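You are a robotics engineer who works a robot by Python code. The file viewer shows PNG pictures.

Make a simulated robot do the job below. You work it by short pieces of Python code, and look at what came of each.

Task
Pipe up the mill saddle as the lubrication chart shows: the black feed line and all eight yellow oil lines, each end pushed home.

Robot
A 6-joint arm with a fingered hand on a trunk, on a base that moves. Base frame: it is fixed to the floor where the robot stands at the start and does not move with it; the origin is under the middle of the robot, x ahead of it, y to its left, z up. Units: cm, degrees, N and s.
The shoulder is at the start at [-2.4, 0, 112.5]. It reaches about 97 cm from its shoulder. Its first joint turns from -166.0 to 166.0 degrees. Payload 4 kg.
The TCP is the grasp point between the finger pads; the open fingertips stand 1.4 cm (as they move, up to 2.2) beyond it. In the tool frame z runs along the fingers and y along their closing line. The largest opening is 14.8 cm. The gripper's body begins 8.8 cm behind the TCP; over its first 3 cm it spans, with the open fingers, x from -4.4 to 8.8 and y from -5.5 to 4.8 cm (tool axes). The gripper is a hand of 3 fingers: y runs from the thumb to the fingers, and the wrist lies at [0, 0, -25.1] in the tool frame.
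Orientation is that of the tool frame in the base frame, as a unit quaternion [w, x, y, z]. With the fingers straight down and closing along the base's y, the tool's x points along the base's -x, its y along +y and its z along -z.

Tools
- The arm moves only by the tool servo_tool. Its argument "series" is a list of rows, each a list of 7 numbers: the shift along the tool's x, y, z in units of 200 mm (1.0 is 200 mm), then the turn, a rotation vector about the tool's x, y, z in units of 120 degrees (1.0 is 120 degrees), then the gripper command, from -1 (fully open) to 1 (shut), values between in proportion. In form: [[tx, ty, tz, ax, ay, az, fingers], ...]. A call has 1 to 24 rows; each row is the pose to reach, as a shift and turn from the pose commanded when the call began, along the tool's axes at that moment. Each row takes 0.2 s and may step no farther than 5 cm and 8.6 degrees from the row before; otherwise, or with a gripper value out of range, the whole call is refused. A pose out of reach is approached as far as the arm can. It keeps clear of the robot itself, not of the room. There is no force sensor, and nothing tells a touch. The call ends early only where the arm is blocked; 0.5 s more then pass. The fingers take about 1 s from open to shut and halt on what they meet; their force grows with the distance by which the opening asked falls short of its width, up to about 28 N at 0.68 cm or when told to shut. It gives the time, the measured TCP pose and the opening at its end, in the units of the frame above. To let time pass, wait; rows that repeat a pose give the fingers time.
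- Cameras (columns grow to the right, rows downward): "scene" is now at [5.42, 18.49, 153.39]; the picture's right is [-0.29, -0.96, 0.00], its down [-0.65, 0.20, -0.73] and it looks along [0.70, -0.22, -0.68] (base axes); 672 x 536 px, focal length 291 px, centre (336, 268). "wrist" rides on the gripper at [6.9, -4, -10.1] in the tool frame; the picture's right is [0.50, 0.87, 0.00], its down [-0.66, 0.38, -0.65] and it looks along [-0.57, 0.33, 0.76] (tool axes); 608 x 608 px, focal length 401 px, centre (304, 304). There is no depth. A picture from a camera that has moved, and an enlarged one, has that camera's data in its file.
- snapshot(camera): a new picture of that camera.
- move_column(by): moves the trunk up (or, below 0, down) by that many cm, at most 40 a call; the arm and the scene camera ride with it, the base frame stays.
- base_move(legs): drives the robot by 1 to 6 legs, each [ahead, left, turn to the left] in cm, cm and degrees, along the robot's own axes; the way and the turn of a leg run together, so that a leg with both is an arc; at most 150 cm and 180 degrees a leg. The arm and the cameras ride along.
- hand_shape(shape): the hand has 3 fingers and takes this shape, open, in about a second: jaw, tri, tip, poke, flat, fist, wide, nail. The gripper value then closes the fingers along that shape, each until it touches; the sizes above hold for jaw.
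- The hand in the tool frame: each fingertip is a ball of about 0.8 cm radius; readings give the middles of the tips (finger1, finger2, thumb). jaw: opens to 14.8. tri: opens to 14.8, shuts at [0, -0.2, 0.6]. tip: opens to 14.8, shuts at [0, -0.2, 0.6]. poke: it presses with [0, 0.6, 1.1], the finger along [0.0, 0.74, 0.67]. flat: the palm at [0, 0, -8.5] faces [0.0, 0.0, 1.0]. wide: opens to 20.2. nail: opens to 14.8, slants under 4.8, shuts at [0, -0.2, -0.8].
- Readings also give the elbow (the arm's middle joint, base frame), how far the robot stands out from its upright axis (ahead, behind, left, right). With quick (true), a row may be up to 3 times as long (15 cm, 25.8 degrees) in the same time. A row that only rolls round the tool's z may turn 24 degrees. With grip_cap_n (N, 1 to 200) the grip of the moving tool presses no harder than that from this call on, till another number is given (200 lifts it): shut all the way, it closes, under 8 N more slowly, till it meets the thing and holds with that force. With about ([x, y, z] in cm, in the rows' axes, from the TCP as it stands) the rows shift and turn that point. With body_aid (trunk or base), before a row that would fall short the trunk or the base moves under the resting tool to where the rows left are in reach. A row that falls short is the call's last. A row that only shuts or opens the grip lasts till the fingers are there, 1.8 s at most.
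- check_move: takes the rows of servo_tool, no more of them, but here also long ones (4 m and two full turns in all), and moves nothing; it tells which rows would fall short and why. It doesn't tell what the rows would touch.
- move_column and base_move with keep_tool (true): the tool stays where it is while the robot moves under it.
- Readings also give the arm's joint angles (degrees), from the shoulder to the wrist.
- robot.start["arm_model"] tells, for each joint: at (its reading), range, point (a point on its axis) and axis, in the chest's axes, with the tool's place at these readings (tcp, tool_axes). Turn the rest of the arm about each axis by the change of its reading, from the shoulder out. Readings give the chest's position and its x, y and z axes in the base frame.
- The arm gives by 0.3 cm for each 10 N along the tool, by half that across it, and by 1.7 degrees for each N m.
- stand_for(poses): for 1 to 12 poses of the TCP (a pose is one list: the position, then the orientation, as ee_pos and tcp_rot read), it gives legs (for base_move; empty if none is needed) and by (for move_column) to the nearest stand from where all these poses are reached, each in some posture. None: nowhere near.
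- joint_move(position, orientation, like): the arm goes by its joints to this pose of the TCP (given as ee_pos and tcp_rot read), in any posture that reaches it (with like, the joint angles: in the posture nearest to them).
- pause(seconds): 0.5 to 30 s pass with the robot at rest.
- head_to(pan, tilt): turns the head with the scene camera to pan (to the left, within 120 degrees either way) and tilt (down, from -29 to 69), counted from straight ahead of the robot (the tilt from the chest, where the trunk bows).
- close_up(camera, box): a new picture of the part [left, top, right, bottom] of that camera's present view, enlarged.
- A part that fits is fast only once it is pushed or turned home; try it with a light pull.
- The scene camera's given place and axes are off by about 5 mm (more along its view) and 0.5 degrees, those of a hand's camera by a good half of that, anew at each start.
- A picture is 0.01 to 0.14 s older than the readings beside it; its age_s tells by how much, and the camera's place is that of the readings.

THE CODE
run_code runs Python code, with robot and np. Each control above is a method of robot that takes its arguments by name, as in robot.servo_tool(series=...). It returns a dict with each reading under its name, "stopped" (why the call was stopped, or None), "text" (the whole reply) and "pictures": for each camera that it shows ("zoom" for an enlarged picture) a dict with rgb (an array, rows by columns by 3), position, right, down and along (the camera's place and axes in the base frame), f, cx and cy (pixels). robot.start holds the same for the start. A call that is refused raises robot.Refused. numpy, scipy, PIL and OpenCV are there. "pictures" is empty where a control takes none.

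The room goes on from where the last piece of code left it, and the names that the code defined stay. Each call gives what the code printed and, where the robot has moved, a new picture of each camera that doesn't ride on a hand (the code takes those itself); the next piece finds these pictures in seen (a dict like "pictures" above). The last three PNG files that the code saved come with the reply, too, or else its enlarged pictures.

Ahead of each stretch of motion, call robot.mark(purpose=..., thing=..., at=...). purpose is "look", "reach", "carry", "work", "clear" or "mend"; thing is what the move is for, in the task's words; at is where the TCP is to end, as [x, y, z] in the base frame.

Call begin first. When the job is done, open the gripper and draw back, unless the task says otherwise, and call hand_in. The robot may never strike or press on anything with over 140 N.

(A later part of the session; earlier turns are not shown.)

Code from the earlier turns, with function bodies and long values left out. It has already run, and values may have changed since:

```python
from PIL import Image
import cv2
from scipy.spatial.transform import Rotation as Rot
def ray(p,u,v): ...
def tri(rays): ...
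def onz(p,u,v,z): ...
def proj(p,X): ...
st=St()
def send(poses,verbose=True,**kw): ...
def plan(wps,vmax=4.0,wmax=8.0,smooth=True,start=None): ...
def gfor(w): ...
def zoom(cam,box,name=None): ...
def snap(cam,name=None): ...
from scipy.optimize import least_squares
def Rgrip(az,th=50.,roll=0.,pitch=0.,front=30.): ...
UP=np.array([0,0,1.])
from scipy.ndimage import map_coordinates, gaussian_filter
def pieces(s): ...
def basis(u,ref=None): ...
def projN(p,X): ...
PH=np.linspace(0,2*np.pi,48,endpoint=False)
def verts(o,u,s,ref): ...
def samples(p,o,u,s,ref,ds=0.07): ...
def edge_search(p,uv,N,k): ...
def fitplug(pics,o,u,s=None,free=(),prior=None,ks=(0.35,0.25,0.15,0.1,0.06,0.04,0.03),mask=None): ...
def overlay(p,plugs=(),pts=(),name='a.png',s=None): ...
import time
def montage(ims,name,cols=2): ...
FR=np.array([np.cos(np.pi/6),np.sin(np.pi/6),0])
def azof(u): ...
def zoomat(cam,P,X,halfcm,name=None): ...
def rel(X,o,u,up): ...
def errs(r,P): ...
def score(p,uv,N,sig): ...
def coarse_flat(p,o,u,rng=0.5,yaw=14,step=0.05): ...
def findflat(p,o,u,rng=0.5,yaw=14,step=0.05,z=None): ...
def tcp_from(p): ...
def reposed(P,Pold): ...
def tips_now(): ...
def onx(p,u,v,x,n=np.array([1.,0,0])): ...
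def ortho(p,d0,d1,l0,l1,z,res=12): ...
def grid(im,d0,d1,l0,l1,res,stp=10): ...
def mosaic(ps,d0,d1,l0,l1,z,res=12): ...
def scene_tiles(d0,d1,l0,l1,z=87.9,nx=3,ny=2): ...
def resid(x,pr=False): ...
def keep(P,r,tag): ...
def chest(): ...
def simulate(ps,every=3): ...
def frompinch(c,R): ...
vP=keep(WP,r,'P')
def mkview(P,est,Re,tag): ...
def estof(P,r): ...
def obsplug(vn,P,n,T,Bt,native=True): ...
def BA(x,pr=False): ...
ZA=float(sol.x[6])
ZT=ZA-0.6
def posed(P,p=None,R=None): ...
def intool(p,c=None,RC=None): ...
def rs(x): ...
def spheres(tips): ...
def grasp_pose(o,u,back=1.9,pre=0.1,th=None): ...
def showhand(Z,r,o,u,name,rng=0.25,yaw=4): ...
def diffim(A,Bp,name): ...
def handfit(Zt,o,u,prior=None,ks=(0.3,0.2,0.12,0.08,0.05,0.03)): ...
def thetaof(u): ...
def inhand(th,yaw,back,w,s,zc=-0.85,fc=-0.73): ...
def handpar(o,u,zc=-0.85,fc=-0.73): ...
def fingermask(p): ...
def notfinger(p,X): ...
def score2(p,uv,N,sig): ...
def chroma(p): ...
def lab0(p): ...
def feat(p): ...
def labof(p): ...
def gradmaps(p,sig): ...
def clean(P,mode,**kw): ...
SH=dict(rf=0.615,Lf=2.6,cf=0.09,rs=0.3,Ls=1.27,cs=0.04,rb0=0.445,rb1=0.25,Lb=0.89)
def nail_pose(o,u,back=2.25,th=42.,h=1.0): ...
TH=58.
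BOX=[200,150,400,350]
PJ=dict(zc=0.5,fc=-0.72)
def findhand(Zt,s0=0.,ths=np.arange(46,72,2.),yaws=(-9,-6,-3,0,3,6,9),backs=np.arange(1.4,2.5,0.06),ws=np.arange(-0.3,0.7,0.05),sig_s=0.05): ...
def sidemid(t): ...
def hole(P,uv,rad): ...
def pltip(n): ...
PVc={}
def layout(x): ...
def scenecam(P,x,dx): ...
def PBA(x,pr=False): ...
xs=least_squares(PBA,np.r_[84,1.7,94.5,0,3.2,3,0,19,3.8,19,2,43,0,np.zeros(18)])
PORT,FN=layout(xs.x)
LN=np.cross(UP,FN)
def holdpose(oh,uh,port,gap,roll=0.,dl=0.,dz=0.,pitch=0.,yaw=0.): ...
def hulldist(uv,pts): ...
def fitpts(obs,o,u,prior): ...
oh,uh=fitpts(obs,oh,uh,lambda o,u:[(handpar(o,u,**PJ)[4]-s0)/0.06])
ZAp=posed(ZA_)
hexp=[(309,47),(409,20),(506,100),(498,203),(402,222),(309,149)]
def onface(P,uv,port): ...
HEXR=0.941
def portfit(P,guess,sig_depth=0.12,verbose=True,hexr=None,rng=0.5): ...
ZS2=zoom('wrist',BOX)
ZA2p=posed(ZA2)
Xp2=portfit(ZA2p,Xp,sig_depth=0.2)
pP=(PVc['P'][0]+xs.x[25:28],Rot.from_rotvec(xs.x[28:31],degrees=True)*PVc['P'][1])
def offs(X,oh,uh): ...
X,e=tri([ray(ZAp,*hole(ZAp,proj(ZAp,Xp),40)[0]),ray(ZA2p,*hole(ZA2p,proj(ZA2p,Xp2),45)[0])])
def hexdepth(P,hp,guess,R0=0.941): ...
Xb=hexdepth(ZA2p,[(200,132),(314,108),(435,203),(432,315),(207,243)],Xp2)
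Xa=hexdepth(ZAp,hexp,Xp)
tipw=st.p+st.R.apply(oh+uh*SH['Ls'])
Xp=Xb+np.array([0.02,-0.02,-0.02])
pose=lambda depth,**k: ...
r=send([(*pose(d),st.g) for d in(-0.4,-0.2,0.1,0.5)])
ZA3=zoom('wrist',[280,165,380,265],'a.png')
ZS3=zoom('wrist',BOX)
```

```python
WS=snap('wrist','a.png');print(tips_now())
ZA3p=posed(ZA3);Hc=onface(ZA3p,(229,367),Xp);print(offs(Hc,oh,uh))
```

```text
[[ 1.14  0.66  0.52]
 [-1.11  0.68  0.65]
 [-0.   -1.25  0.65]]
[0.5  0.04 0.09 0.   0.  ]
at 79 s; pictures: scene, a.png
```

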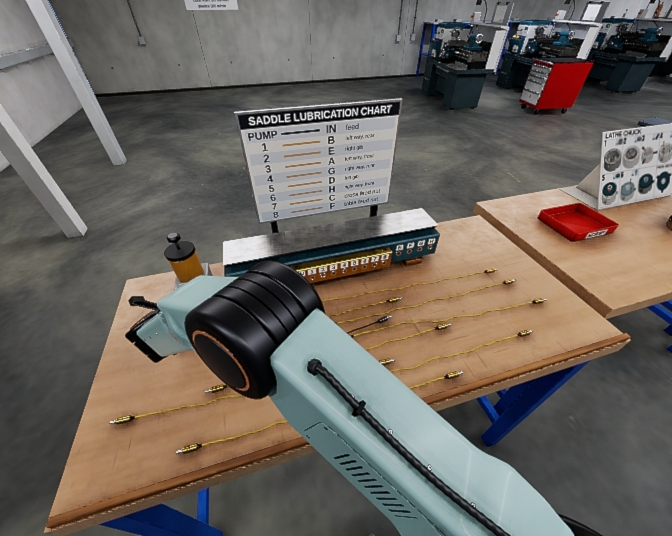

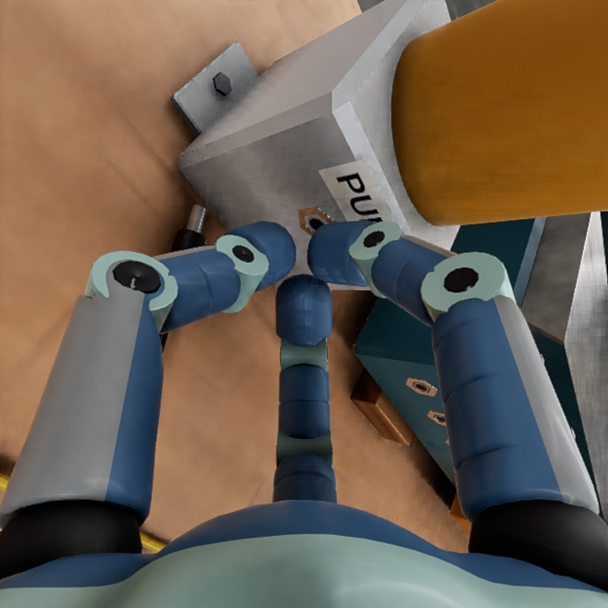

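```python
vF=keep(WS,r,'PUMP3');vF['Z']={'AB':zoom('wrist',[385,355,475,445]),'P':ZA3};vF['Z']['lab']=zoom('wrist',[280,140,400,260])
WSp=posed(WS);T=onz(WSp,199,209,ZA);Bq=onz(WSp,163,338,ZT+0.3);u=T-Bq;u[2]=0;u/=np.linalg.norm(u);o=T-u*SH['Ls'];print(T,azof(u),(T-Xp)@FN)
q=clean(posed(zoom('wrist',[130,190,260,320])),'lab');o,u,inf=findflat(q,o,u,rng=0.3,yaw=10);print(o,azof(u),inf);overlay(q,[(o,u)],name='b.png')
pg,Rg=grasp_pose(o,u,back=1.95,pre=0.17)
ps=plan([(st.p-FN*1.5+[0,0,-1],st.R,gfor(2.8)),(pg+[0,0,0.8],Rg,gfor(2.8))],vmax=1.6);ps=[(p,R,gfor(2.8)) for p,R,g in ps];simulate(ps)
robot.mark(purpose='mend',thing='black feed line, dropped end',at=pg.tolist())
r=send(ps,grip_cap_n=200)
time.sleep(1);Z7=zoom('wrist',BOX);print(errs(r,Z7),tips_now())
Z7p=clean(posed(Z7),'lab');o8,u8,inf=findflat(Z7p,o,u,rng=0.4,yaw=8);print(o8,azof(u8),inf);overlay(Z7p,[(o8,u8)],name='a.png')
```

```text
[89.93 35.38 88.64] 18.873098404127706 -0.6571587450301853
[88.83 35.03 88.64] 16.23544921562047 {'n': 187, 'good': 72, 'rms': 0.004737693125424988, 'score': 0.149}
0 [-42.  52.  76.  83. -38.   0.] 0.0 
3 [-37.  51.  85.  48. -27.  22.] 0.0 
5 [-34.  52.  85.  29. -24.  35.] 0.0 
rows 6 max joint step 16.4
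t 81.2 pos [86.75, 34.26, 90.49] w 2.81 tips [[1.85, 1.09, 0.65], [-1.88, 1.07, 0.56], [0.05, -2.18, 0.66]] j [-34.4, 51.5, 0.0, 85.5, 29.5, -24.4, 35.1] stop None
  err [-0.15 -0.21  0.03] [ 0.08  0.06 -0.15]
[-0.03 -0.13  0.13] [[ 1.91  1.17  0.66]
 [-1.91  1.13  0.63]
 [-0.02 -2.1   0.67]]
[88.87 34.93 88.64] 16.173020398850063 {'n': 179, 'good': 90, 'rms': 0.006932430659636912, 'score': 0.427}
at 81 s; pictures: scene, b.png, a.png
```

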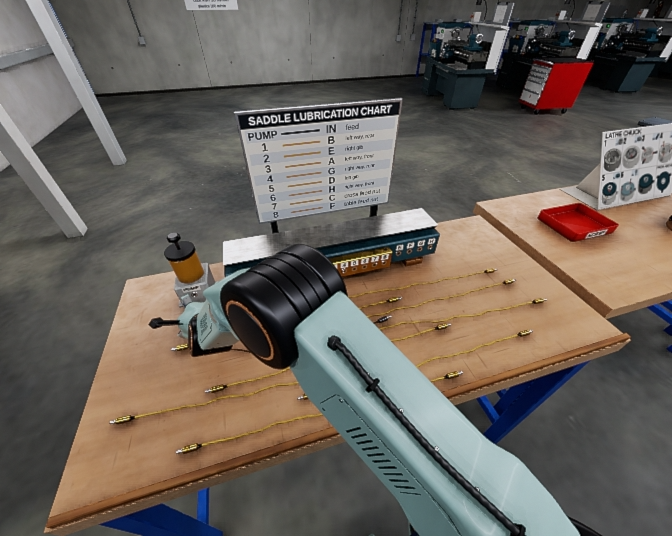

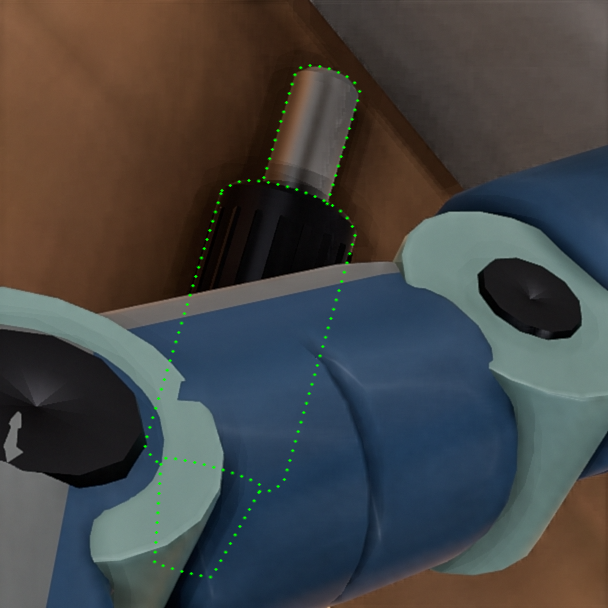

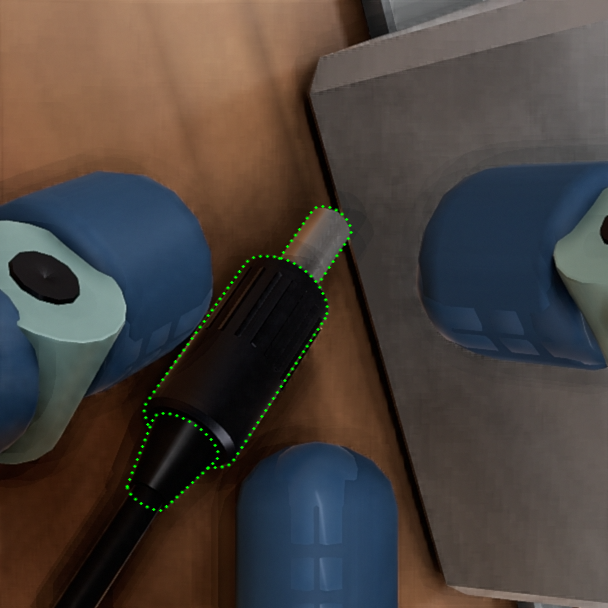

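```python
GP=gfor(1.0)
pg,Rg=grasp_pose(o8,u8,back=1.95,pre=0.19)
r=send([(pg+[0,0,0.25],Rg,st.g),(pg,Rg,st.g),(pg,Rg,GP)],grip_cap_n=10)
time.sleep(1);Z8=zoom('wrist',BOX);print(errs(r,Z8),tips_now())
oh,uh=inhand(57,0,2.02,0.17,0.0,**PJ)
p1,R1=holdpose(oh,uh,Xp,SH['Ls']+1.0)
robot.mark(purpose='carry',thing='black feed line to port PUMP',at=p1.tolist())
ps=[(pg+[0,0,0.5]-FN*0.1,Rg,GP)]+plan([(pg+[0,0,2.0]-FN*1.0,Rg,GP),(p1,R1,GP)],vmax=1.3,wmax=6,start=(pg+[0,0,0.5]-FN*0.1,Rg,GP))
r=send(ps)
ZS=zoom('wrist',BOX);ZA_=zoom('wrist',[280,160,380,260],'a.png');ZB_=zoom('wrist',[240,235,340,335]);vS=keep(ZS,r,'PUMP4');print(vS['est']-st.p,tips_now())
Image.fromarray((np.clip(np.asarray(ZB_['rgb'])/255.,0,1)**0.55*255).astype(np.uint8)).save('b.png');diffim(Z8,ZS,'c.png')
```

```text
t 82.6 pos [86.96, 34.24, 89.74] w 1.35 tips [[1.31, 0.72, 0.57], [-1.26, 0.76, 0.61], [0.04, -1.31, 0.57]] j [-34.2, 52.5, 0.0, 85.1, 28.4, -24.9, 36.1] stop None
  err [ 0.02 -0.13  0.1 ] [ 0.11 -0.09 -0.04]
[ 0.04 -0.11  0.18] [[ 1.29  0.78  0.6 ]
 [-1.29  0.84  0.65]
 [ 0.03 -1.28  0.6 ]]
t 85.1 pos [86.1, 33.72, 94.89] w 1.34 tips [[0.67, 0.4, 0.3], [-1.14, 0.83, 0.52], [0.04, -1.41, 0.52]] j [-41.7, 50.5, 0.0, 78.6, 81.5, -37.6, 1.8] stop None
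  err [ 0.07 -0.02  0.01] [-0.01  0.16  0.05]
[ 0.12 -0.11  0.06] [[ 0.73  0.47  0.37]
 [-1.09  0.91  0.48]
 [ 0.04 -1.23  0.53]]
at 85 s; pictures: scene, a.png, b.png, c.png
```

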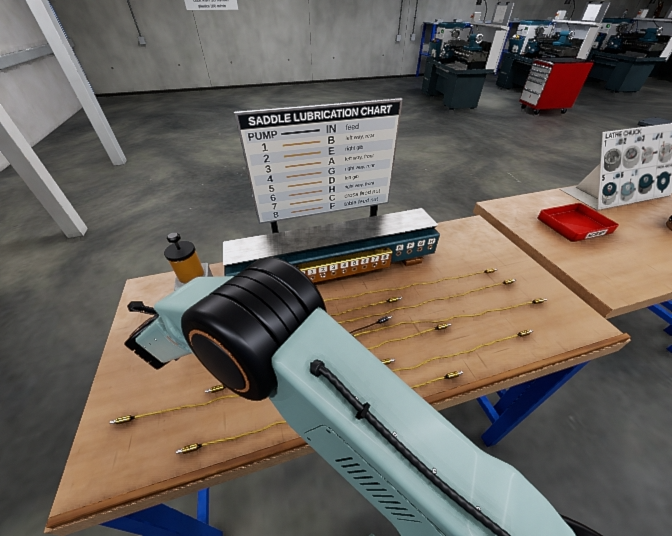

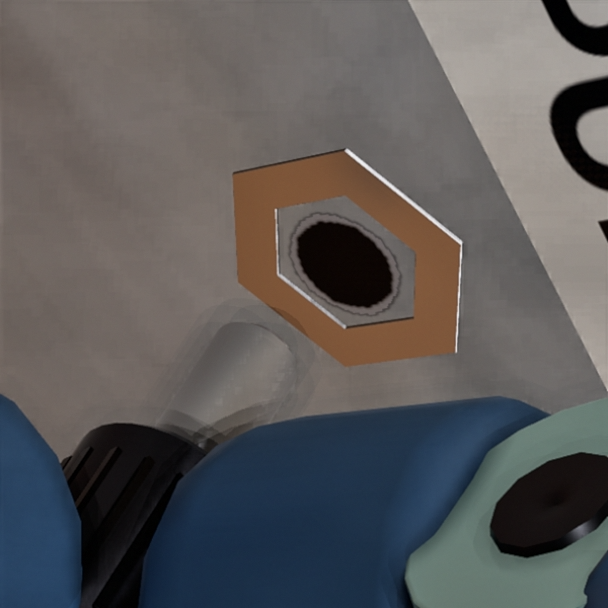

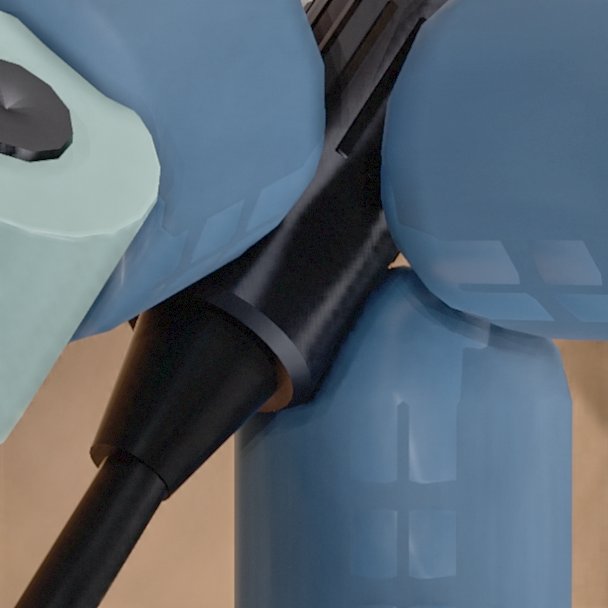

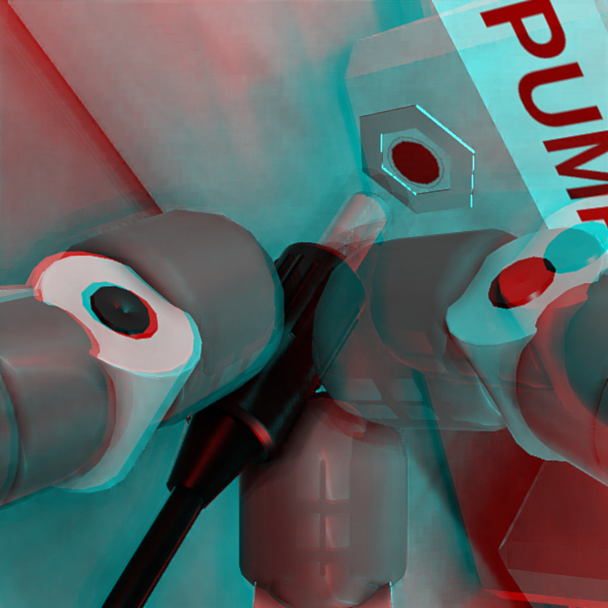

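```python
def handrefine(pics,o,u,mode,s0=None,sig_s=0.08,ks=(0.12,0.08,0.05,0.03,0.025),lock=None):
    """pics: pictures in the tool frame; spigot edges from plain colour, ferrule and boot from the segmenting features"""
    ref=np.array([1,-1,0.]);n0=len(pieces(SH)[0])*len(PH);PP=[(clean(P,'lab'),clean(P,mode)) for P in pics];o0,u0=o.copy(),u.copy()
    for kk in ks:
        obs=[]
        for pl,pm in PP:
            I,J,Wt,N,X=samples(pl,o,u,SH,ref,0.05);uv=projN(pl,X);sc=pl['f']/((o-pl['position'])@pl['along']);k=max(3,int(kk*sc))
            f1,w1=edge_search(pl,uv,N,max(3,int(min(kk,0.06)*sc)));f2,w2=edge_search(pm,uv,N,k);sp=I<n0
            off=np.where(sp,f1,f2);w=np.where(sp,np.clip(w1*2,0,1),w2)*notfinger(pl,X);obs.append((pl,I,J,Wt,N,uv+N*off[:,None],w,sc))
        a,b=basis(u,ref)
        def un(x): uu=u+a*x[3]+b*x[4];return o+x[:3],uu/np.linalg.norm(uu)
        def res(x):
            A=np.concatenate(verts(*un(x),SH,ref));return np.concatenate([((projN(p,A[I]*(1-Wt[:,None])+A[J]*Wt[:,None])-m)*N).sum(1)/sc*w for p,I,J,Wt,N,m,w,sc in obs])
        fs=max(0.008,kk/5)
        def full(x):
            e=res(x)/fs;oo,uu=un(x);pr=[] if s0 is None else [(handpar(oo,uu,**PJ)[4]-s0)/sig_s*3]
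            if lock: pr=np.r_[pr,(uu-u0)/np.radians(lock[0])*3,(oo-o0)/lock[1]*3]
            return np.r_[np.sign(e)*np.sqrt(np.log1p(e*e)+1e-12),pr]
        s=least_squares(full,np.zeros(5),method='lm',max_nfev=120);e=res(s.x);o,u=un(s.x)
    w=np.concatenate([ob[6] for ob in obs]);sp=np.concatenate([ob[1]<n0 for ob in obs]);good=(w>0.3)&(abs(e)<0.015*w)
    return o,u,dict(good=int(good.sum()),spigot=int((good&sp).sum()),of=int((w>0.3).sum()))
def boost(P,g=0.6):
    q=dict(P);a=np.asarray(P['rgb']).astype(np.float32)/255;a=a**g;a=a+1.2*(a-gaussian_filter(a,(12,12,0)));q['rgb']=(np.clip(a,0,1)*255).astype(np.uint8);return q
ZAt=intool(ZA_);ZBt=intool(ZB_)
obs=[(ZAt,0,[(190,372),(217,328),(232,321),(255,324),(278,340),(294,362)]),(ZAt,1,[(85,437),(100,426),(125,423),(150,426),(175,434)]),
     (ZBt,2,[(91,450),(114,385),(137,325),(170,496),(215,447),(270,396),(91,458)]),(ZBt,1,[(310,398),(345,338),(385,275),(290,408),(270,412)])]
oh,uh=fitpts(obs,oh,uh,lambda o,u:[]);print(handpar(oh,uh,**PJ))
o2,u2,inf=handrefine([ZAt,ZBt],oh,uh,'black',ks=(0.05,0.03,0.025));print(handpar(o2,u2,**PJ),inf,(o2+u2*1.27)-(oh+uh*1.27))
montage([overlay(boost(ZAt),[(oh,uh)],name=None),overlay(boost(ZBt),[(oh,uh)],name=None)],'a.png')
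ZAp=posed(ZA_);Xb=hexdepth(ZAp,[(233,173),(346,150),(462,243),(457,352),(346,366),(238,281)],Xp);print(Xb,offs(Xb,oh,uh))
```

```text
res [-1.4, 0.9, 1.3, 0.7, -1.6, -0.5, -0.9, 0.9, 0.4, 0.0, -0.5, -0.4, -0.4, -1.9, 0.0, -3.7, -2.0, 1.0, 1.9, 0.2, 1.5, 0.0, 1.5] tip sd [0.01 0.01 0.03]
[59.23  0.18  1.91  0.05 -0.07]
[58.31 -0.42  1.97  0.15  0.01] {'good': 49, 'spigot': 13, 'of': 49} [-0.03  0.04  0.08]
[0.946, 0.957, 0.956, 0.948, 0.93, 0.93]
[90.26 33.12 93.87] [-1.07  0.15 -0.04 -0.18 -2.23]
at 85 s; pictures: a.png
```

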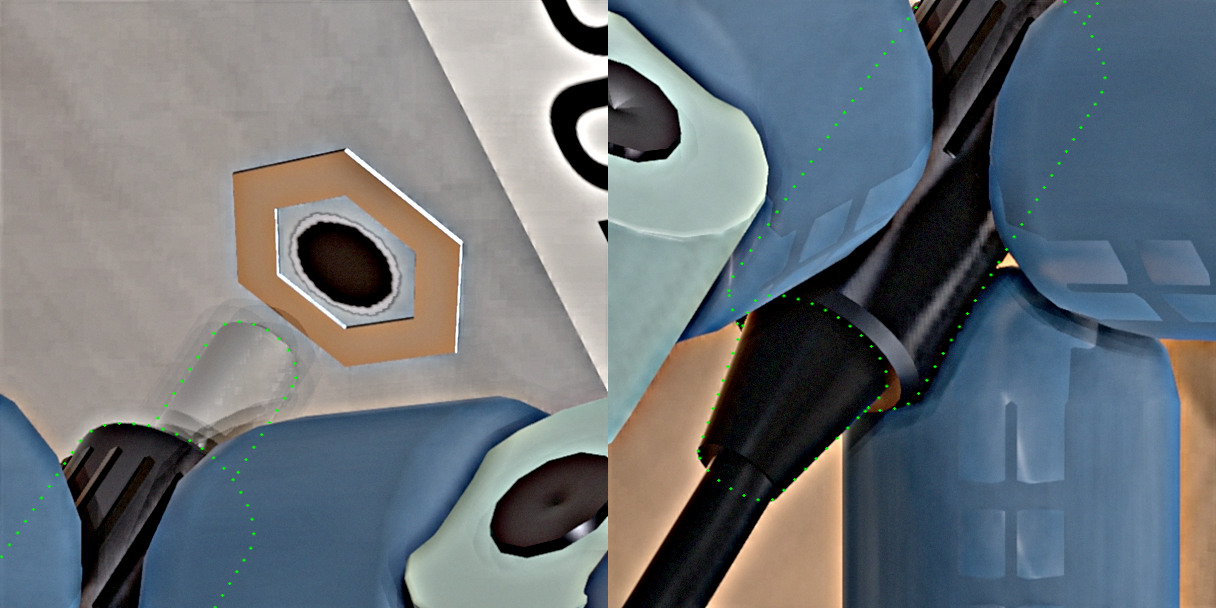

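```python
oh,uh,inf=handrefine([ZAt,ZBt],o2,u2,'black',s0=0.08,ks=(0.04,0.03,0.025));print(handpar(oh,uh,**PJ),inf)
Xp=Xb.copy();print(offs(Xp,oh,uh))
pose=lambda depth,**k: holdpose(oh,uh,Xp,SH['Ls']-depth,**k)
robot.mark(purpose='work',thing='black feed line into port PUMP',at=pose(SH['Ls'])[0].tolist())
r=send([(*pose(d),st.g) for d in(-0.6,-0.3,-0.15)])
BA_=[280,175,380,275];BB_=[240,235,340,335]
def slip(A,Bp):
    """shift of the boot between two like pictures, in cm"""
    a=np.asarray(A['rgb']).astype(np.float32).mean(2)[380:530,60:260];b=np.asarray(Bp['rgb']).astype(np.float32).mean(2)
    a=np.log(a+8);b=np.log(b+8);m=cv2.matchTemplate(b[330:580,10:310],a,cv2.TM_CCOEFF_NORMED);_,v,_,l=cv2.minMaxLoc(m);return (l[0]-50,l[1]-50),round(v,2)
ZA3=zoom('wrist',BA_);ZB3=zoom('wrist',BB_);print(errs(r,ZA3),slip(ZB_,ZB3))
ZA3p=posed(ZA3);h=hole(ZA3p,proj(ZA3p,Xp),50);print(h);tipw=st.p+st.R.apply(oh+uh*SH['Ls'])
overlay(boost(ZA3p),[(st.p+st.R.apply(oh),st.R.apply(uh))],pts=[tipw,Xp],name='a.png');
```

```text
[57.4  -1.08  2.02  0.26  0.08] {'good': 44, 'spigot': 13, 'of': 51}
[-0.96  0.07 -0.15  1.08 -0.4 ]
t 86.1 pos [86.85, 33.43, 94.99] w 1.34 tips [[0.67, 0.4, 0.3], [-1.14, 0.83, 0.52], [0.04, -1.41, 0.52]] j [-41.6, 51.5, 0.0, 76.3, 83.2, -38.4, 0.1] stop None
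  err [ 0.03 -0.2  -0.01] [-0.09 -0.05  0.1 ]
[ 0.1  -0.13  0.09] ((-1, 0), 0.96)
(array([270.36, 233.93]), np.float64(44.710022201226934))
at 86 s; pictures: scene, a.png
```

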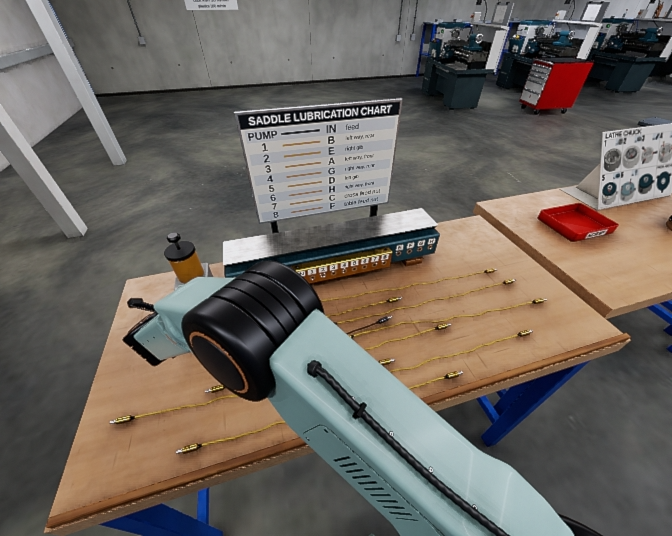

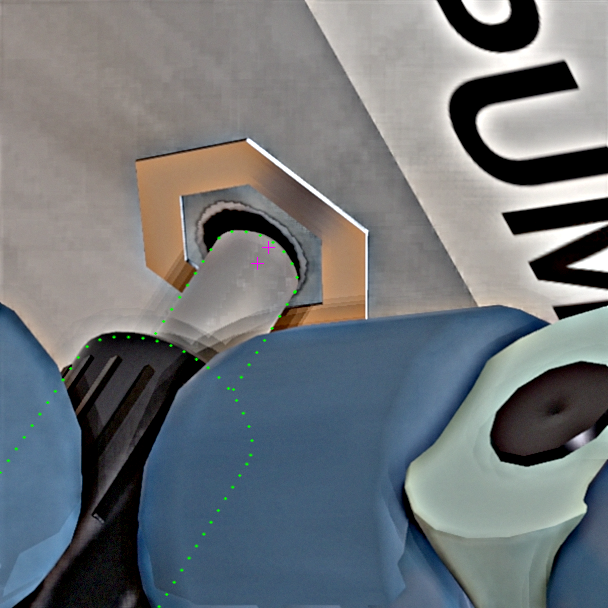

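```python
HANG=np.radians([30,90,150,210,270,330])
def hexpnp(P,pts,guess,R0=0.941,sig=0.3):
    """pts: {vertex angle (deg, from left toward up): pixel}"""
    V=np.array([LN*np.cos(np.radians(a))+UP*np.sin(np.radians(a)) for a in pts])*R0;uv=np.array(list(pts.values()),float)
    s=least_squares(lambda x:np.r_[(projN(P,x+V)-uv).ravel()/1.0,(x-guess)/sig],guess);print('hex res',np.round(s.fun[:-3],1).tolist());return s.x
print({a:proj(ZA3p,Xp+0.941*(LN*np.cos(np.radians(a))+UP*np.sin(np.radians(a)))).round().tolist() for a in(30,90,150,210,270,330)})
Xn=hexpnp(ZA3p,{-30:(136,160),30:(247,139),90:(368,232),270:(146,265)},Xp,sig=0.08);print(Xn-Xp,offs(Xn,oh,uh))
Xp=Xn
r=send([(*pose(d),st.g) for d in(0.0,0.2)])
ZA4=zoom('wrist',BA_);ZB4=zoom('wrist',BB_);print(errs(r,ZA4),slip(ZB_,ZB4))
ZA4p=posed(ZA4);overlay(boost(ZA4p),[(st.p+st.R.apply(oh),st.R.apply(uh))],pts=[Xp],name='a.png');diffim(ZB3,ZB4,'b.png')
```

```text
{30: [263.0, 137.0], 90: [384.0, 230.0], 150: [383.0, 335.0], 210: [273.0, 348.0], 270: [161.0, 264.0], 330: [151.0, 159.0]}
hex res [-0.5, 0.4, -0.1, -0.2, 0.1, -0.5, 0.6, 0.3]
[-0.04  0.04 -0.08] [-0.11 -0.04  0.08 -0.    0.  ]
t 86.7 pos [87.21, 33.45, 94.93] w 1.34 tips [[0.67, 0.4, 0.3], [-1.14, 0.83, 0.52], [0.04, -1.41, 0.52]] j [-41.4, 51.9, 0.0, 75.7, 83.4, -38.2, -0.3] stop None
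  err [ 0.08 -0.18  0.01] [-0.16  0.06  0.18]
[ 0.05 -0.17  0.04] ((-1, 0), 0.91)
at 87 s; pictures: scene, a.png, b.png
```

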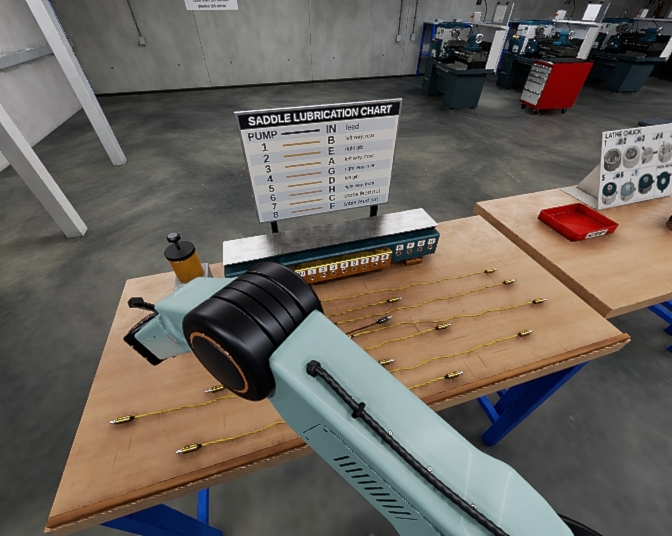

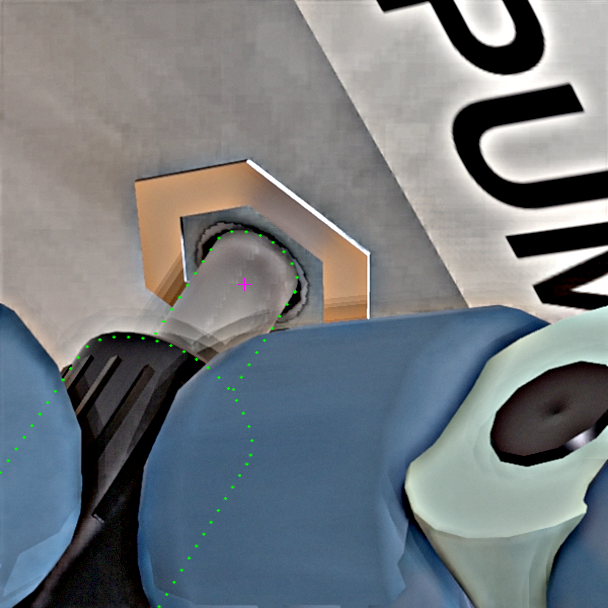

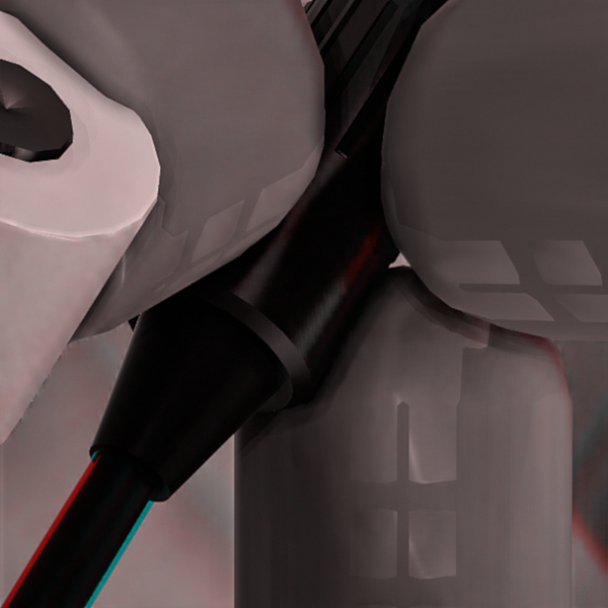

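```python
Xn=hexpnp(ZA4p,{-30:(135,181),30:(248,160),90:(369,254),270:(145,286)},Xp,sig=0.3);print(Xn-Xp,offs(Xn,oh,uh))
dray=(Xn-ZA4p['position']);dray/=np.linalg.norm(dray);tipw=st.p+st.R.apply(oh+uh*SH['Ls'])
Xp=Xn+dray*((tipw-Xn)@dray+0.2);print(offs(Xp,oh,uh))
r=send([(*pose(0),st.g),(*pose(0),st.g)])
ZA5=zoom('wrist',BA_);ZB5=zoom('wrist',BB_);print(errs(r,ZA5),slip(ZB_,ZB5))
ZA5p=posed(ZA5);overlay(boost(ZA5p),[(st.p+st.R.apply(oh),st.R.apply(uh))],pts=[Xp],name='a.png');zoom('wrist',[305,200,340,235],'b.png');
```

```text
hex res [-0.4, 0.1, -0.9, 0.2, 0.5, -0.4, 0.8, 0.0]
[0.11 0.01 0.03] [ 0.1  -0.02 -0.03 -0.    0.  ]
[-0.08  0.11  0.16 -0.    0.  ]
t 87.3 pos [87.39, 33.45, 94.77] w 1.34 tips [[0.67, 0.4, 0.3], [-1.17, 0.74, 0.47], [0.04, -1.41, 0.52]] j [-41.3, 52.1, 0.0, 75.5, 83.3, -38.1, -0.3] stop None
  err [ 0.19 -0.07  0.01] [-0.2  -0.02  0.3 ]
[ 0.16 -0.08  0.08] ((-15, -2), 0.93)
at 87 s; pictures: scene, a.png, b.png
```

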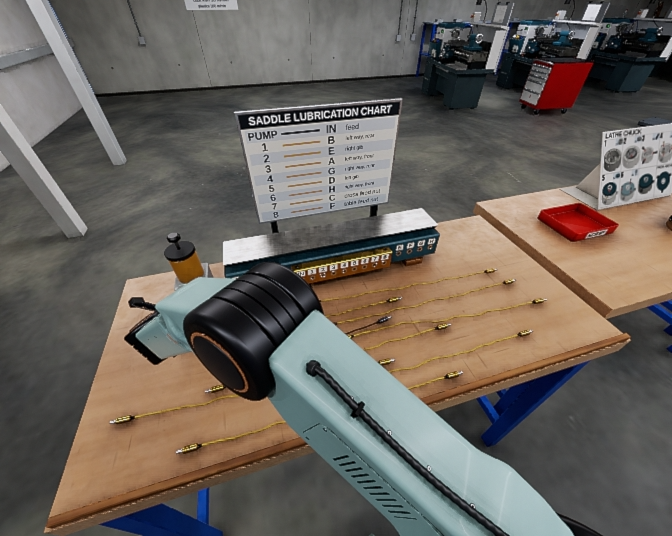

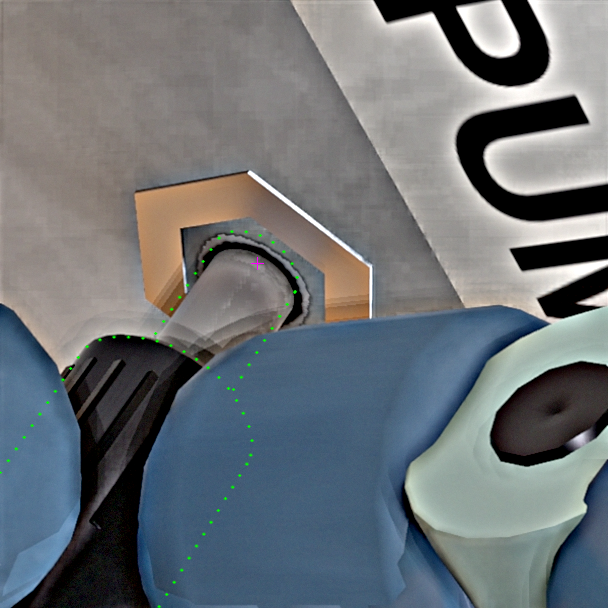

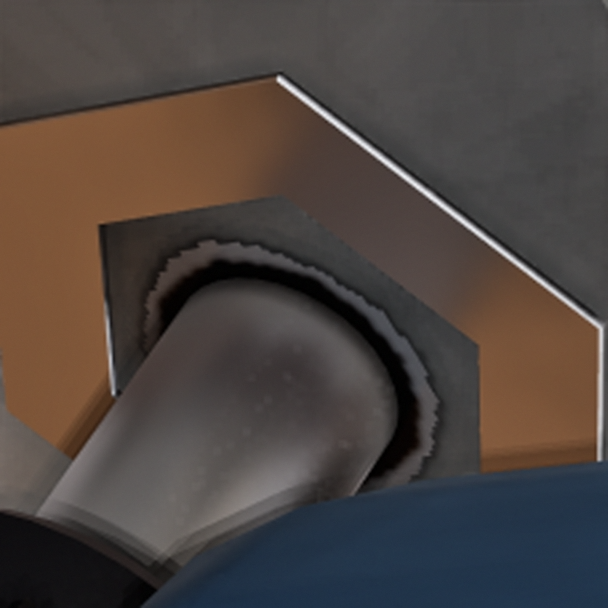

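```python
Xp=Xn+FN*0.05+[0,0,-0.03]
r=send([(*pose(0.2),st.g),(*pose(0.45),st.g)])
ZA6=zoom('wrist',BA_);ZB6=zoom('wrist',BB_);print(errs(r,ZA6),slip(ZB_,ZB6))
ZA6p=posed(ZA6);overlay(boost(ZA6p),[(st.p+st.R.apply(oh),st.R.apply(uh))],pts=[Xp],name='a.png');diffim(ZB4,ZB6,'b.png')
```

```text
t 88.2 pos [87.46, 33.61, 95.06] w 1.31 tips [[0.67, 0.4, 0.3], [-1.32, 0.58, 0.64], [0.04, -1.41, 0.52]] j [-41.3, 52.4, 0.0, 74.5, 84.3, -38.0, -1.4] stop None
  err [-0.08  0.01  0.14] [-0.16  0.06  0.18]
[ 0.   -0.05  0.15] ((4, 20), 0.93)
at 89 s; pictures: scene, a.png, b.png
```

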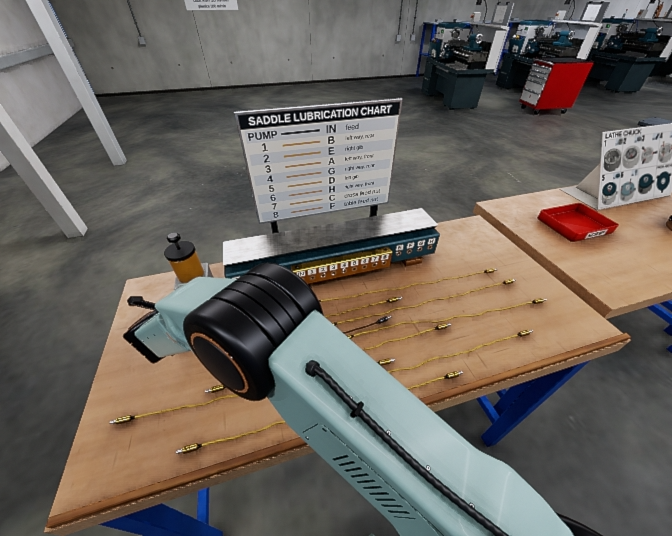

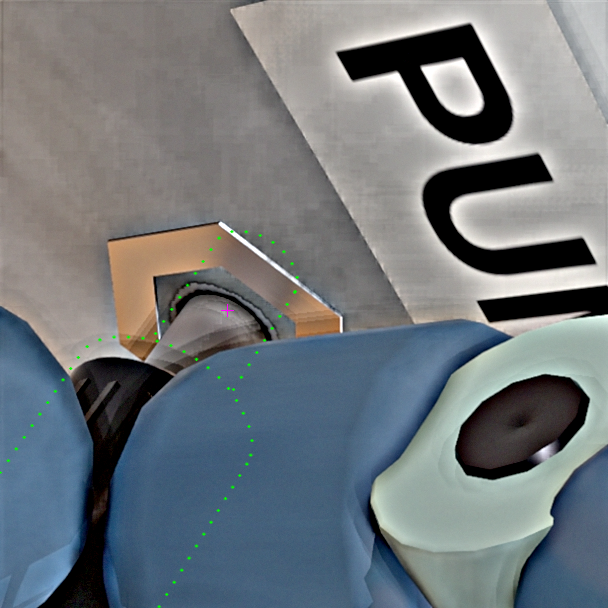

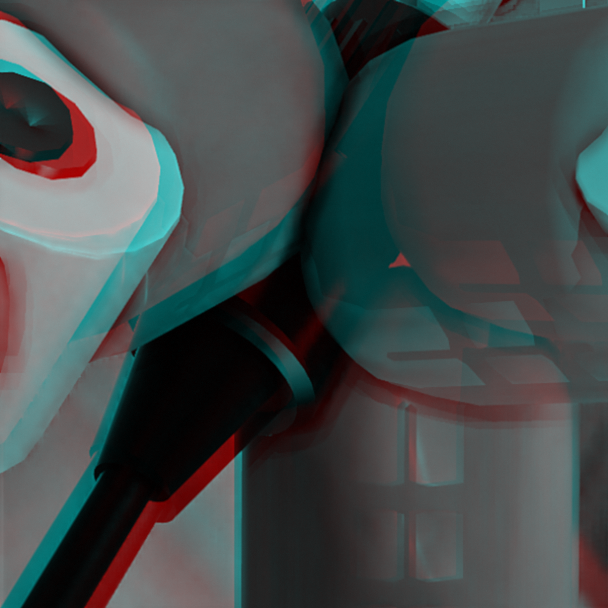

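```python
def pushpose(port,t,w=0.1,R=None,roll=0.):
    """side-tip centres t before the face and w over the port's axis"""
    R=R or Rgrip(azof(FN),TH,roll);upw=Rot.from_rotvec(FN*np.radians(roll)).apply(UP)
    return np.array(port)-FN*t+upw*w-R.apply(-0.64*FR+[0,0,0.58]),R
R_=st.R;p_=st.p.copy();Xc=Xp+[0,0,-0.05]
pb,_=pushpose(Xc,0.87+3.5,R=R_);print(pb-p_)
robot.mark(purpose='work',thing='black feed line into port PUMP',at=pushpose(Xc,3.1,R=R_)[0].tolist())
r=send([(p_+[0,0,-0.1],R_,gfor(2.1)),(p_+[0,0,-0.1],R_,gfor(2.1)),(p_*.5+pb*.5,R_,gfor(2.1)),(pb,R_,gfor(2.1))],grip_cap_n=5)
Z7=zoom('wrist',BOX,'a.png');print(errs(r,Z7),tips_now())
```

```text
[-1.64  0.13 -0.23]
t 90.4 pos [85.97, 33.71, 94.75] w 2.14 tips [[1.59, 0.91, 0.58], [-1.57, 0.92, 0.56], [-0.01, -1.87, 0.6]] j [-42.2, 50.9, 0.0, 78.4, 81.7, -39.0, 2.4] stop None
  err [ 0.07 -0.02  0.06] [-0.15 -0.03  0.2 ]
[ 0.04 -0.07  0.12] [[ 1.59  0.93  0.63]
 [-1.6   0.98  0.62]
 [-0.01 -1.73  0.66]]
at 90 s; pictures: scene, a.png
```

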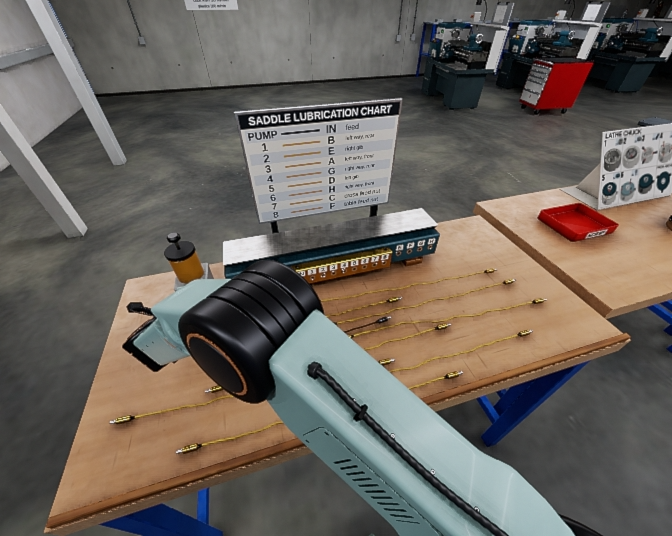

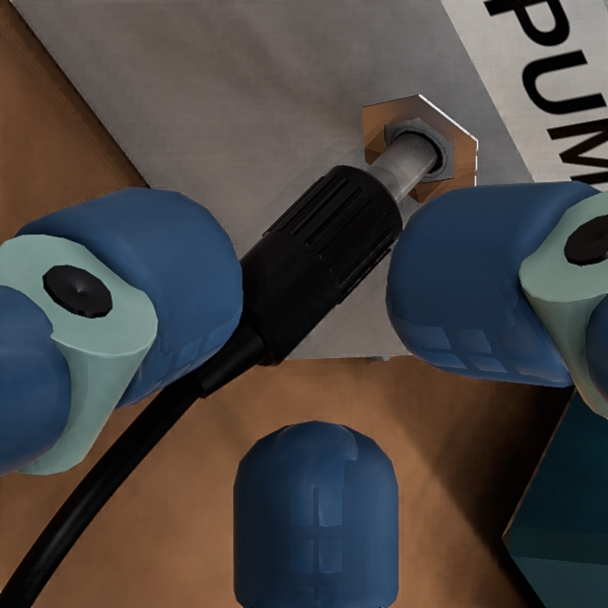

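```python
Z7p=posed(Z7)
Xn=hexpnp(Z7p,{-30:(363,106),30:(419,94),90:(478,142)},Xp,sig=0.08);print(Xn-Xp)
def inport(P,port,mode,gaps=np.arange(-0.1,1.3,0.06),pit=np.arange(-6,22,2.),yw=np.arange(-12,13,3.),sig_yaw=4.):
    """plug whose axis runs through the port's mouth: gap, sag and yaw"""
    q=clean(P,mode);best=(-9,)
    for a in pit:
        for y in yw:
            u=(np.c_[FN,LN,UP]@Rot.from_euler('ZY',[y,-a],degrees=True).as_matrix())[:,0]
            I,J,Wt,N,X=samples(q,port-u*0.6,u,SH,UP,0.08);k=I>=len(pieces(SH)[0])*len(PH)
            s=score2(q,projN(q,X[k][None]-np.outer(gaps-0.6,u)[:,None]),N[k],2.5);i=s.argmax()
            if s[i]>best[0]: best=(s[i],port-u*gaps[i],u)
    s,o,u=best
    pri=lambda o,u:np.r_[np.cross(port-o,u)/0.012,np.degrees(u@LN)/sig_yaw]
    o,u,_,inf=fitplug([q],o,u,prior=pri,ks=(0.06,0.04,0.03),mask=lambda p,X:notfinger(p,X)*(((X-o)@u)<0.02))
    print('gap %.2f sag %.1f yaw %.1f'%((port-o)@u,np.degrees(np.arcsin(u[2])),np.degrees(np.arcsin(u@LN))),inf,round(float(s),3));return o,u
oi,ui=inport(Z7p,Xn,'black');overlay(boost(Z7p),[(oi,ui)],name='a.png');oi2,ui2=inport(Z7p,Xn,'lab')
```

```text
hex res [-0.5, 1.0, 0.3, 0.4, 0.3, -1.7]
[-0.11 -0.08 -0.04]
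gap 1.10 sag 10.7 yaw -4.6 {'n': 182, 'good': 44, 'rms': 0.00559283727353749} 0.135
gap 1.15 sag 8.6 yaw -5.7 {'n': 181, 'good': 53, 'rms': 0.0038974356496921086} 0.329
at 90 s; pictures: a.png
```

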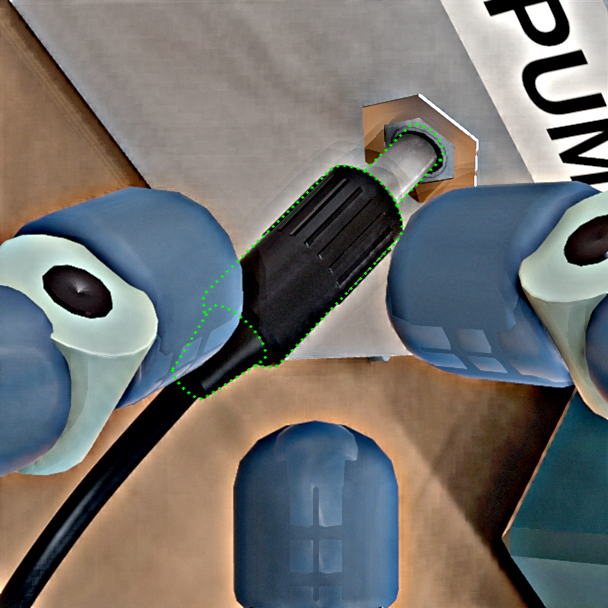

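```python
Xp=Xn.copy();oi=(oi+oi2)/2;ui=(ui+ui2)/2;ui/=np.linalg.norm(ui)
def bootpose(o,u,t=3.3,w=-0.15,th=62.,roll=0.):
    R=Rgrip(azof(u),th,roll,pitch=np.degrees(np.arcsin(u[2])));upw=R.apply(FR*np.sin(np.radians(th))-np.array([0,0,np.cos(np.radians(th))]))
    return o-u*t+upw*w-R.apply(-0.62*FR+[0,0,0.58]),R
pb,Rb=bootpose(oi,ui);print(pb-st.p)
ps=plan([(pb,Rb,st.g)],vmax=0.5,wmax=5);simulate(ps)
r=send(ps)
Z7=zoom('wrist',BOX);print(errs(r,Z7));Z7p=posed(Z7);o_,u_=inport(Z7p,Xp,'lab');overlay(boost(Z7p),[(o_,u_)],pts=[Xp],name='a.png')
print(rel(st.p+st.R.apply(r['fingertips']),o_,u_,UP))
```

```text
[-0.21  0.39 -1.07]
0 [-43.  52.  79.  79. -41.   6.] 0.0 
3 [-45.  57.  78.  68. -54.  19.] 0.0 
4 [-45.  58.  77.  67. -55.  20.] 0.0 
rows 5 max joint step 5.7
t 91.9 pos [85.79, 34.07, 93.72] w 2.15 tips [[1.59, 0.91, 0.58], [-1.57, 0.92, 0.56], [-0.01, -1.87, 0.6]] j [-44.8, 58.0, 0.0, 77.4, 67.1, -54.9, 19.9] stop None
  err [ 0.1  -0.05  0.1 ] [ 0.28 -0.08 -0.  ]
[ 0.09 -0.07  0.09]
gap 1.12 sag 11.1 yaw -3.7 {'n': 174, 'good': 83, 'rms': 0.004952117422450046} 0.348
[[-2.1   0.1   2.09]
 [-3.5  -1.47 -0.27]
 [-3.41  1.72 -0.35]]
at 92 s; pictures: scene, a.png
```

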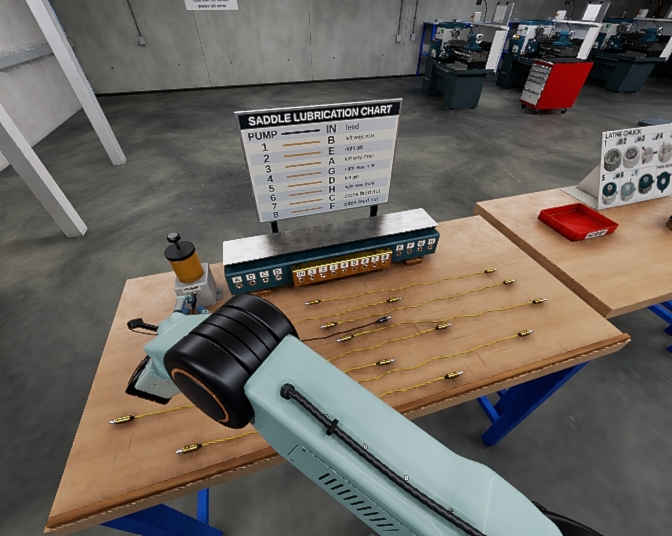

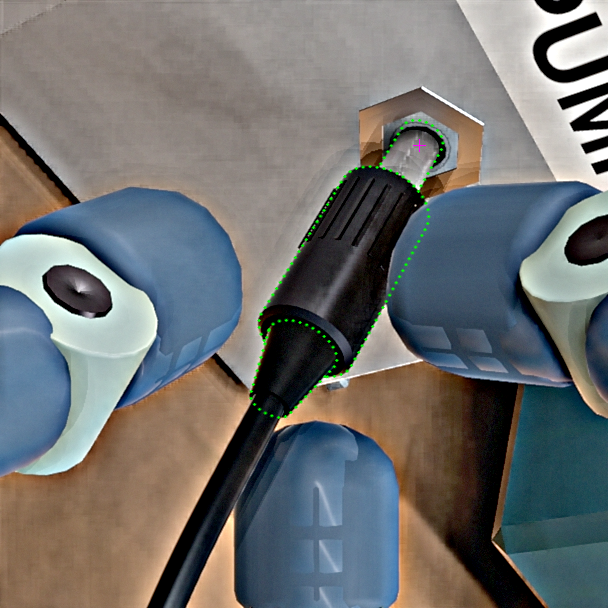

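```python
oi,ui=o_,u_
pb,Rb=bootpose(oi,ui,t=3.25,w=-0.15)
r=send([(pb,Rb,st.g),(pb,Rb,gfor(0.5))],grip_cap_n=6)
time.sleep(1);Z8=zoom('wrist',BOX);print(errs(r,Z8),tips_now());Z8p=posed(Z8);o_,u_=inport(Z8p,Xp,'lab');overlay(boost(Z8p),[(o_,u_)],pts=[Xp],name='a.png')
print(rel(st.p+st.R.apply(r['fingertips']),o_,u_,UP));zoomat('scene',snap('scene'),Xp-FN*2,5,'b.png');
```

```text
t 93.3 pos [85.7, 33.96, 93.52] w 0.77 tips [[0.82, 0.45, 0.41], [-0.93, 0.46, 0.48], [-0.02, -0.93, 0.53]] j [-44.5, 58.1, 0.0, 78.8, 63.7, -55.5, 22.2] stop None
  err [-0.02 -0.03 -0.  ] [ 0.01 -0.04 -0.06]
[ 0.02 -0.09  0.02] [[ 0.84  0.44  0.43]
 [-0.89  0.57  0.53]
 [-0.01 -0.93  0.6 ]]
gap 0.07 sag 14.1 yaw -3.3 {'n': 168, 'good': 30, 'rms': 0.007035544420522129} 0.177
[[-3.65  0.07  1.51]
 [-4.38 -0.81  0.18]
 [-4.28  0.84  0.23]]
at 93 s; pictures: scene, a.png, b.png
```

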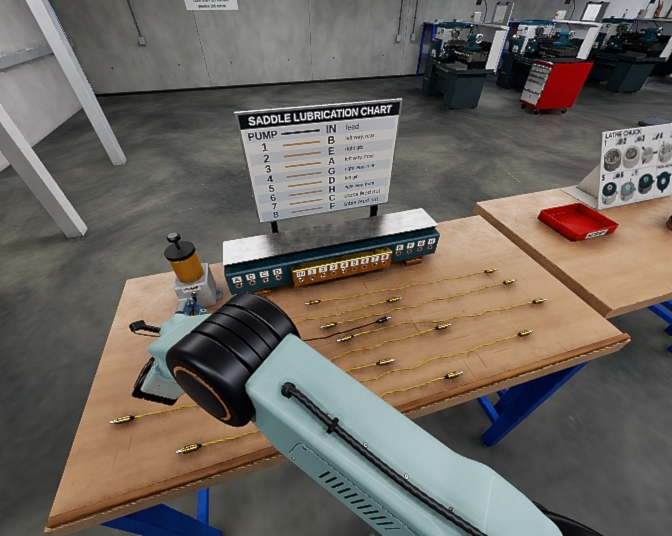

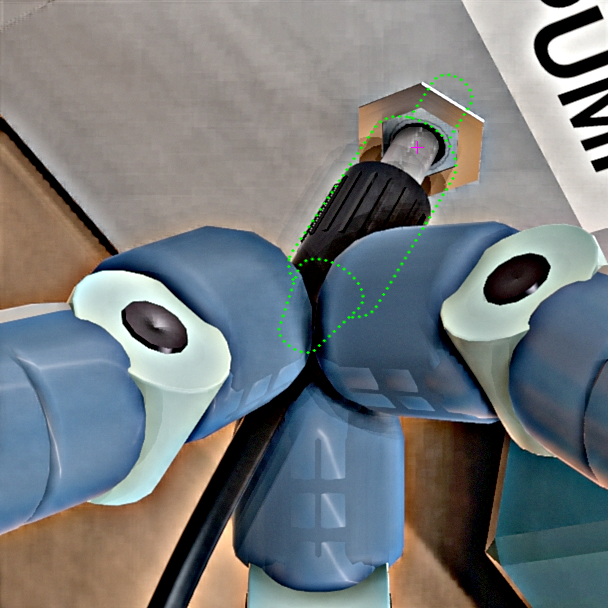

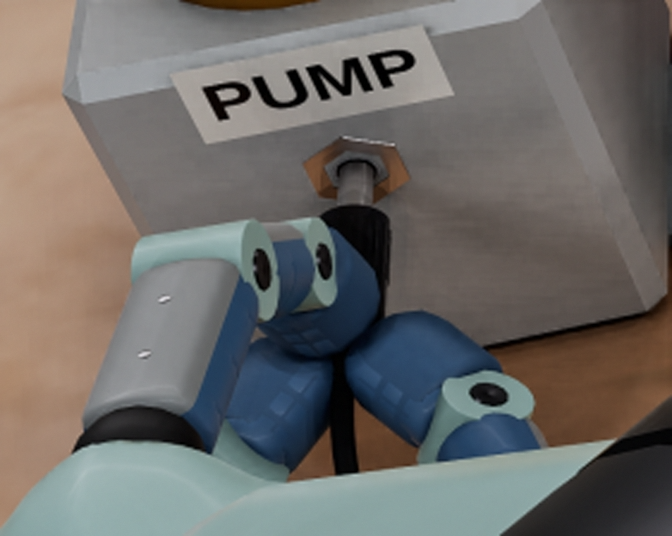

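```python
import inspect, time
Pw=snap('wrist','w.png')
Z=zoom('wrist',[150,100,450,400],'z.png')
Ps=snap('scene',None)
Zs=zoomat('scene',Ps,Xp-FN*2,7,'s.png')
print(tips_now()); print(SH)
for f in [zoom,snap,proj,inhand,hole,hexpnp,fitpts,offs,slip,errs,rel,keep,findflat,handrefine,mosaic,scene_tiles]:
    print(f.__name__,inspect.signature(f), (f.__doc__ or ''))
```

```text
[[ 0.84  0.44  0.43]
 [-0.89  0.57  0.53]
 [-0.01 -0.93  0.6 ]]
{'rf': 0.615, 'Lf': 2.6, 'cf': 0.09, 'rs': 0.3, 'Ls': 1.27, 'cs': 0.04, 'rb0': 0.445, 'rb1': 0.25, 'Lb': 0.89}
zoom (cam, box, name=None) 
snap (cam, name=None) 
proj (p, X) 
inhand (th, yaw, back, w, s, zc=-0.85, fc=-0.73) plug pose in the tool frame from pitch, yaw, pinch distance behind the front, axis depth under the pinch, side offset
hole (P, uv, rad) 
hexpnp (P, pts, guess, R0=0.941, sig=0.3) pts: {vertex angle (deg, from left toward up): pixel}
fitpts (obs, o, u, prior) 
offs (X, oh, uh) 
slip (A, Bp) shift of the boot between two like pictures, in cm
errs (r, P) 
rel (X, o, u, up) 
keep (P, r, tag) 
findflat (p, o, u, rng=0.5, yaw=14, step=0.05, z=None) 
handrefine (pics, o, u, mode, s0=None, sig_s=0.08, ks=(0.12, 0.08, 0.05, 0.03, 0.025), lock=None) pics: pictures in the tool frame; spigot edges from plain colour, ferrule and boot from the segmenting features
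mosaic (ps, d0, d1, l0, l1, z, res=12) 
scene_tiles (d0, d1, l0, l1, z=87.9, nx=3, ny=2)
at 93 s; pictures: scene, w.png, z.png, s.png
```

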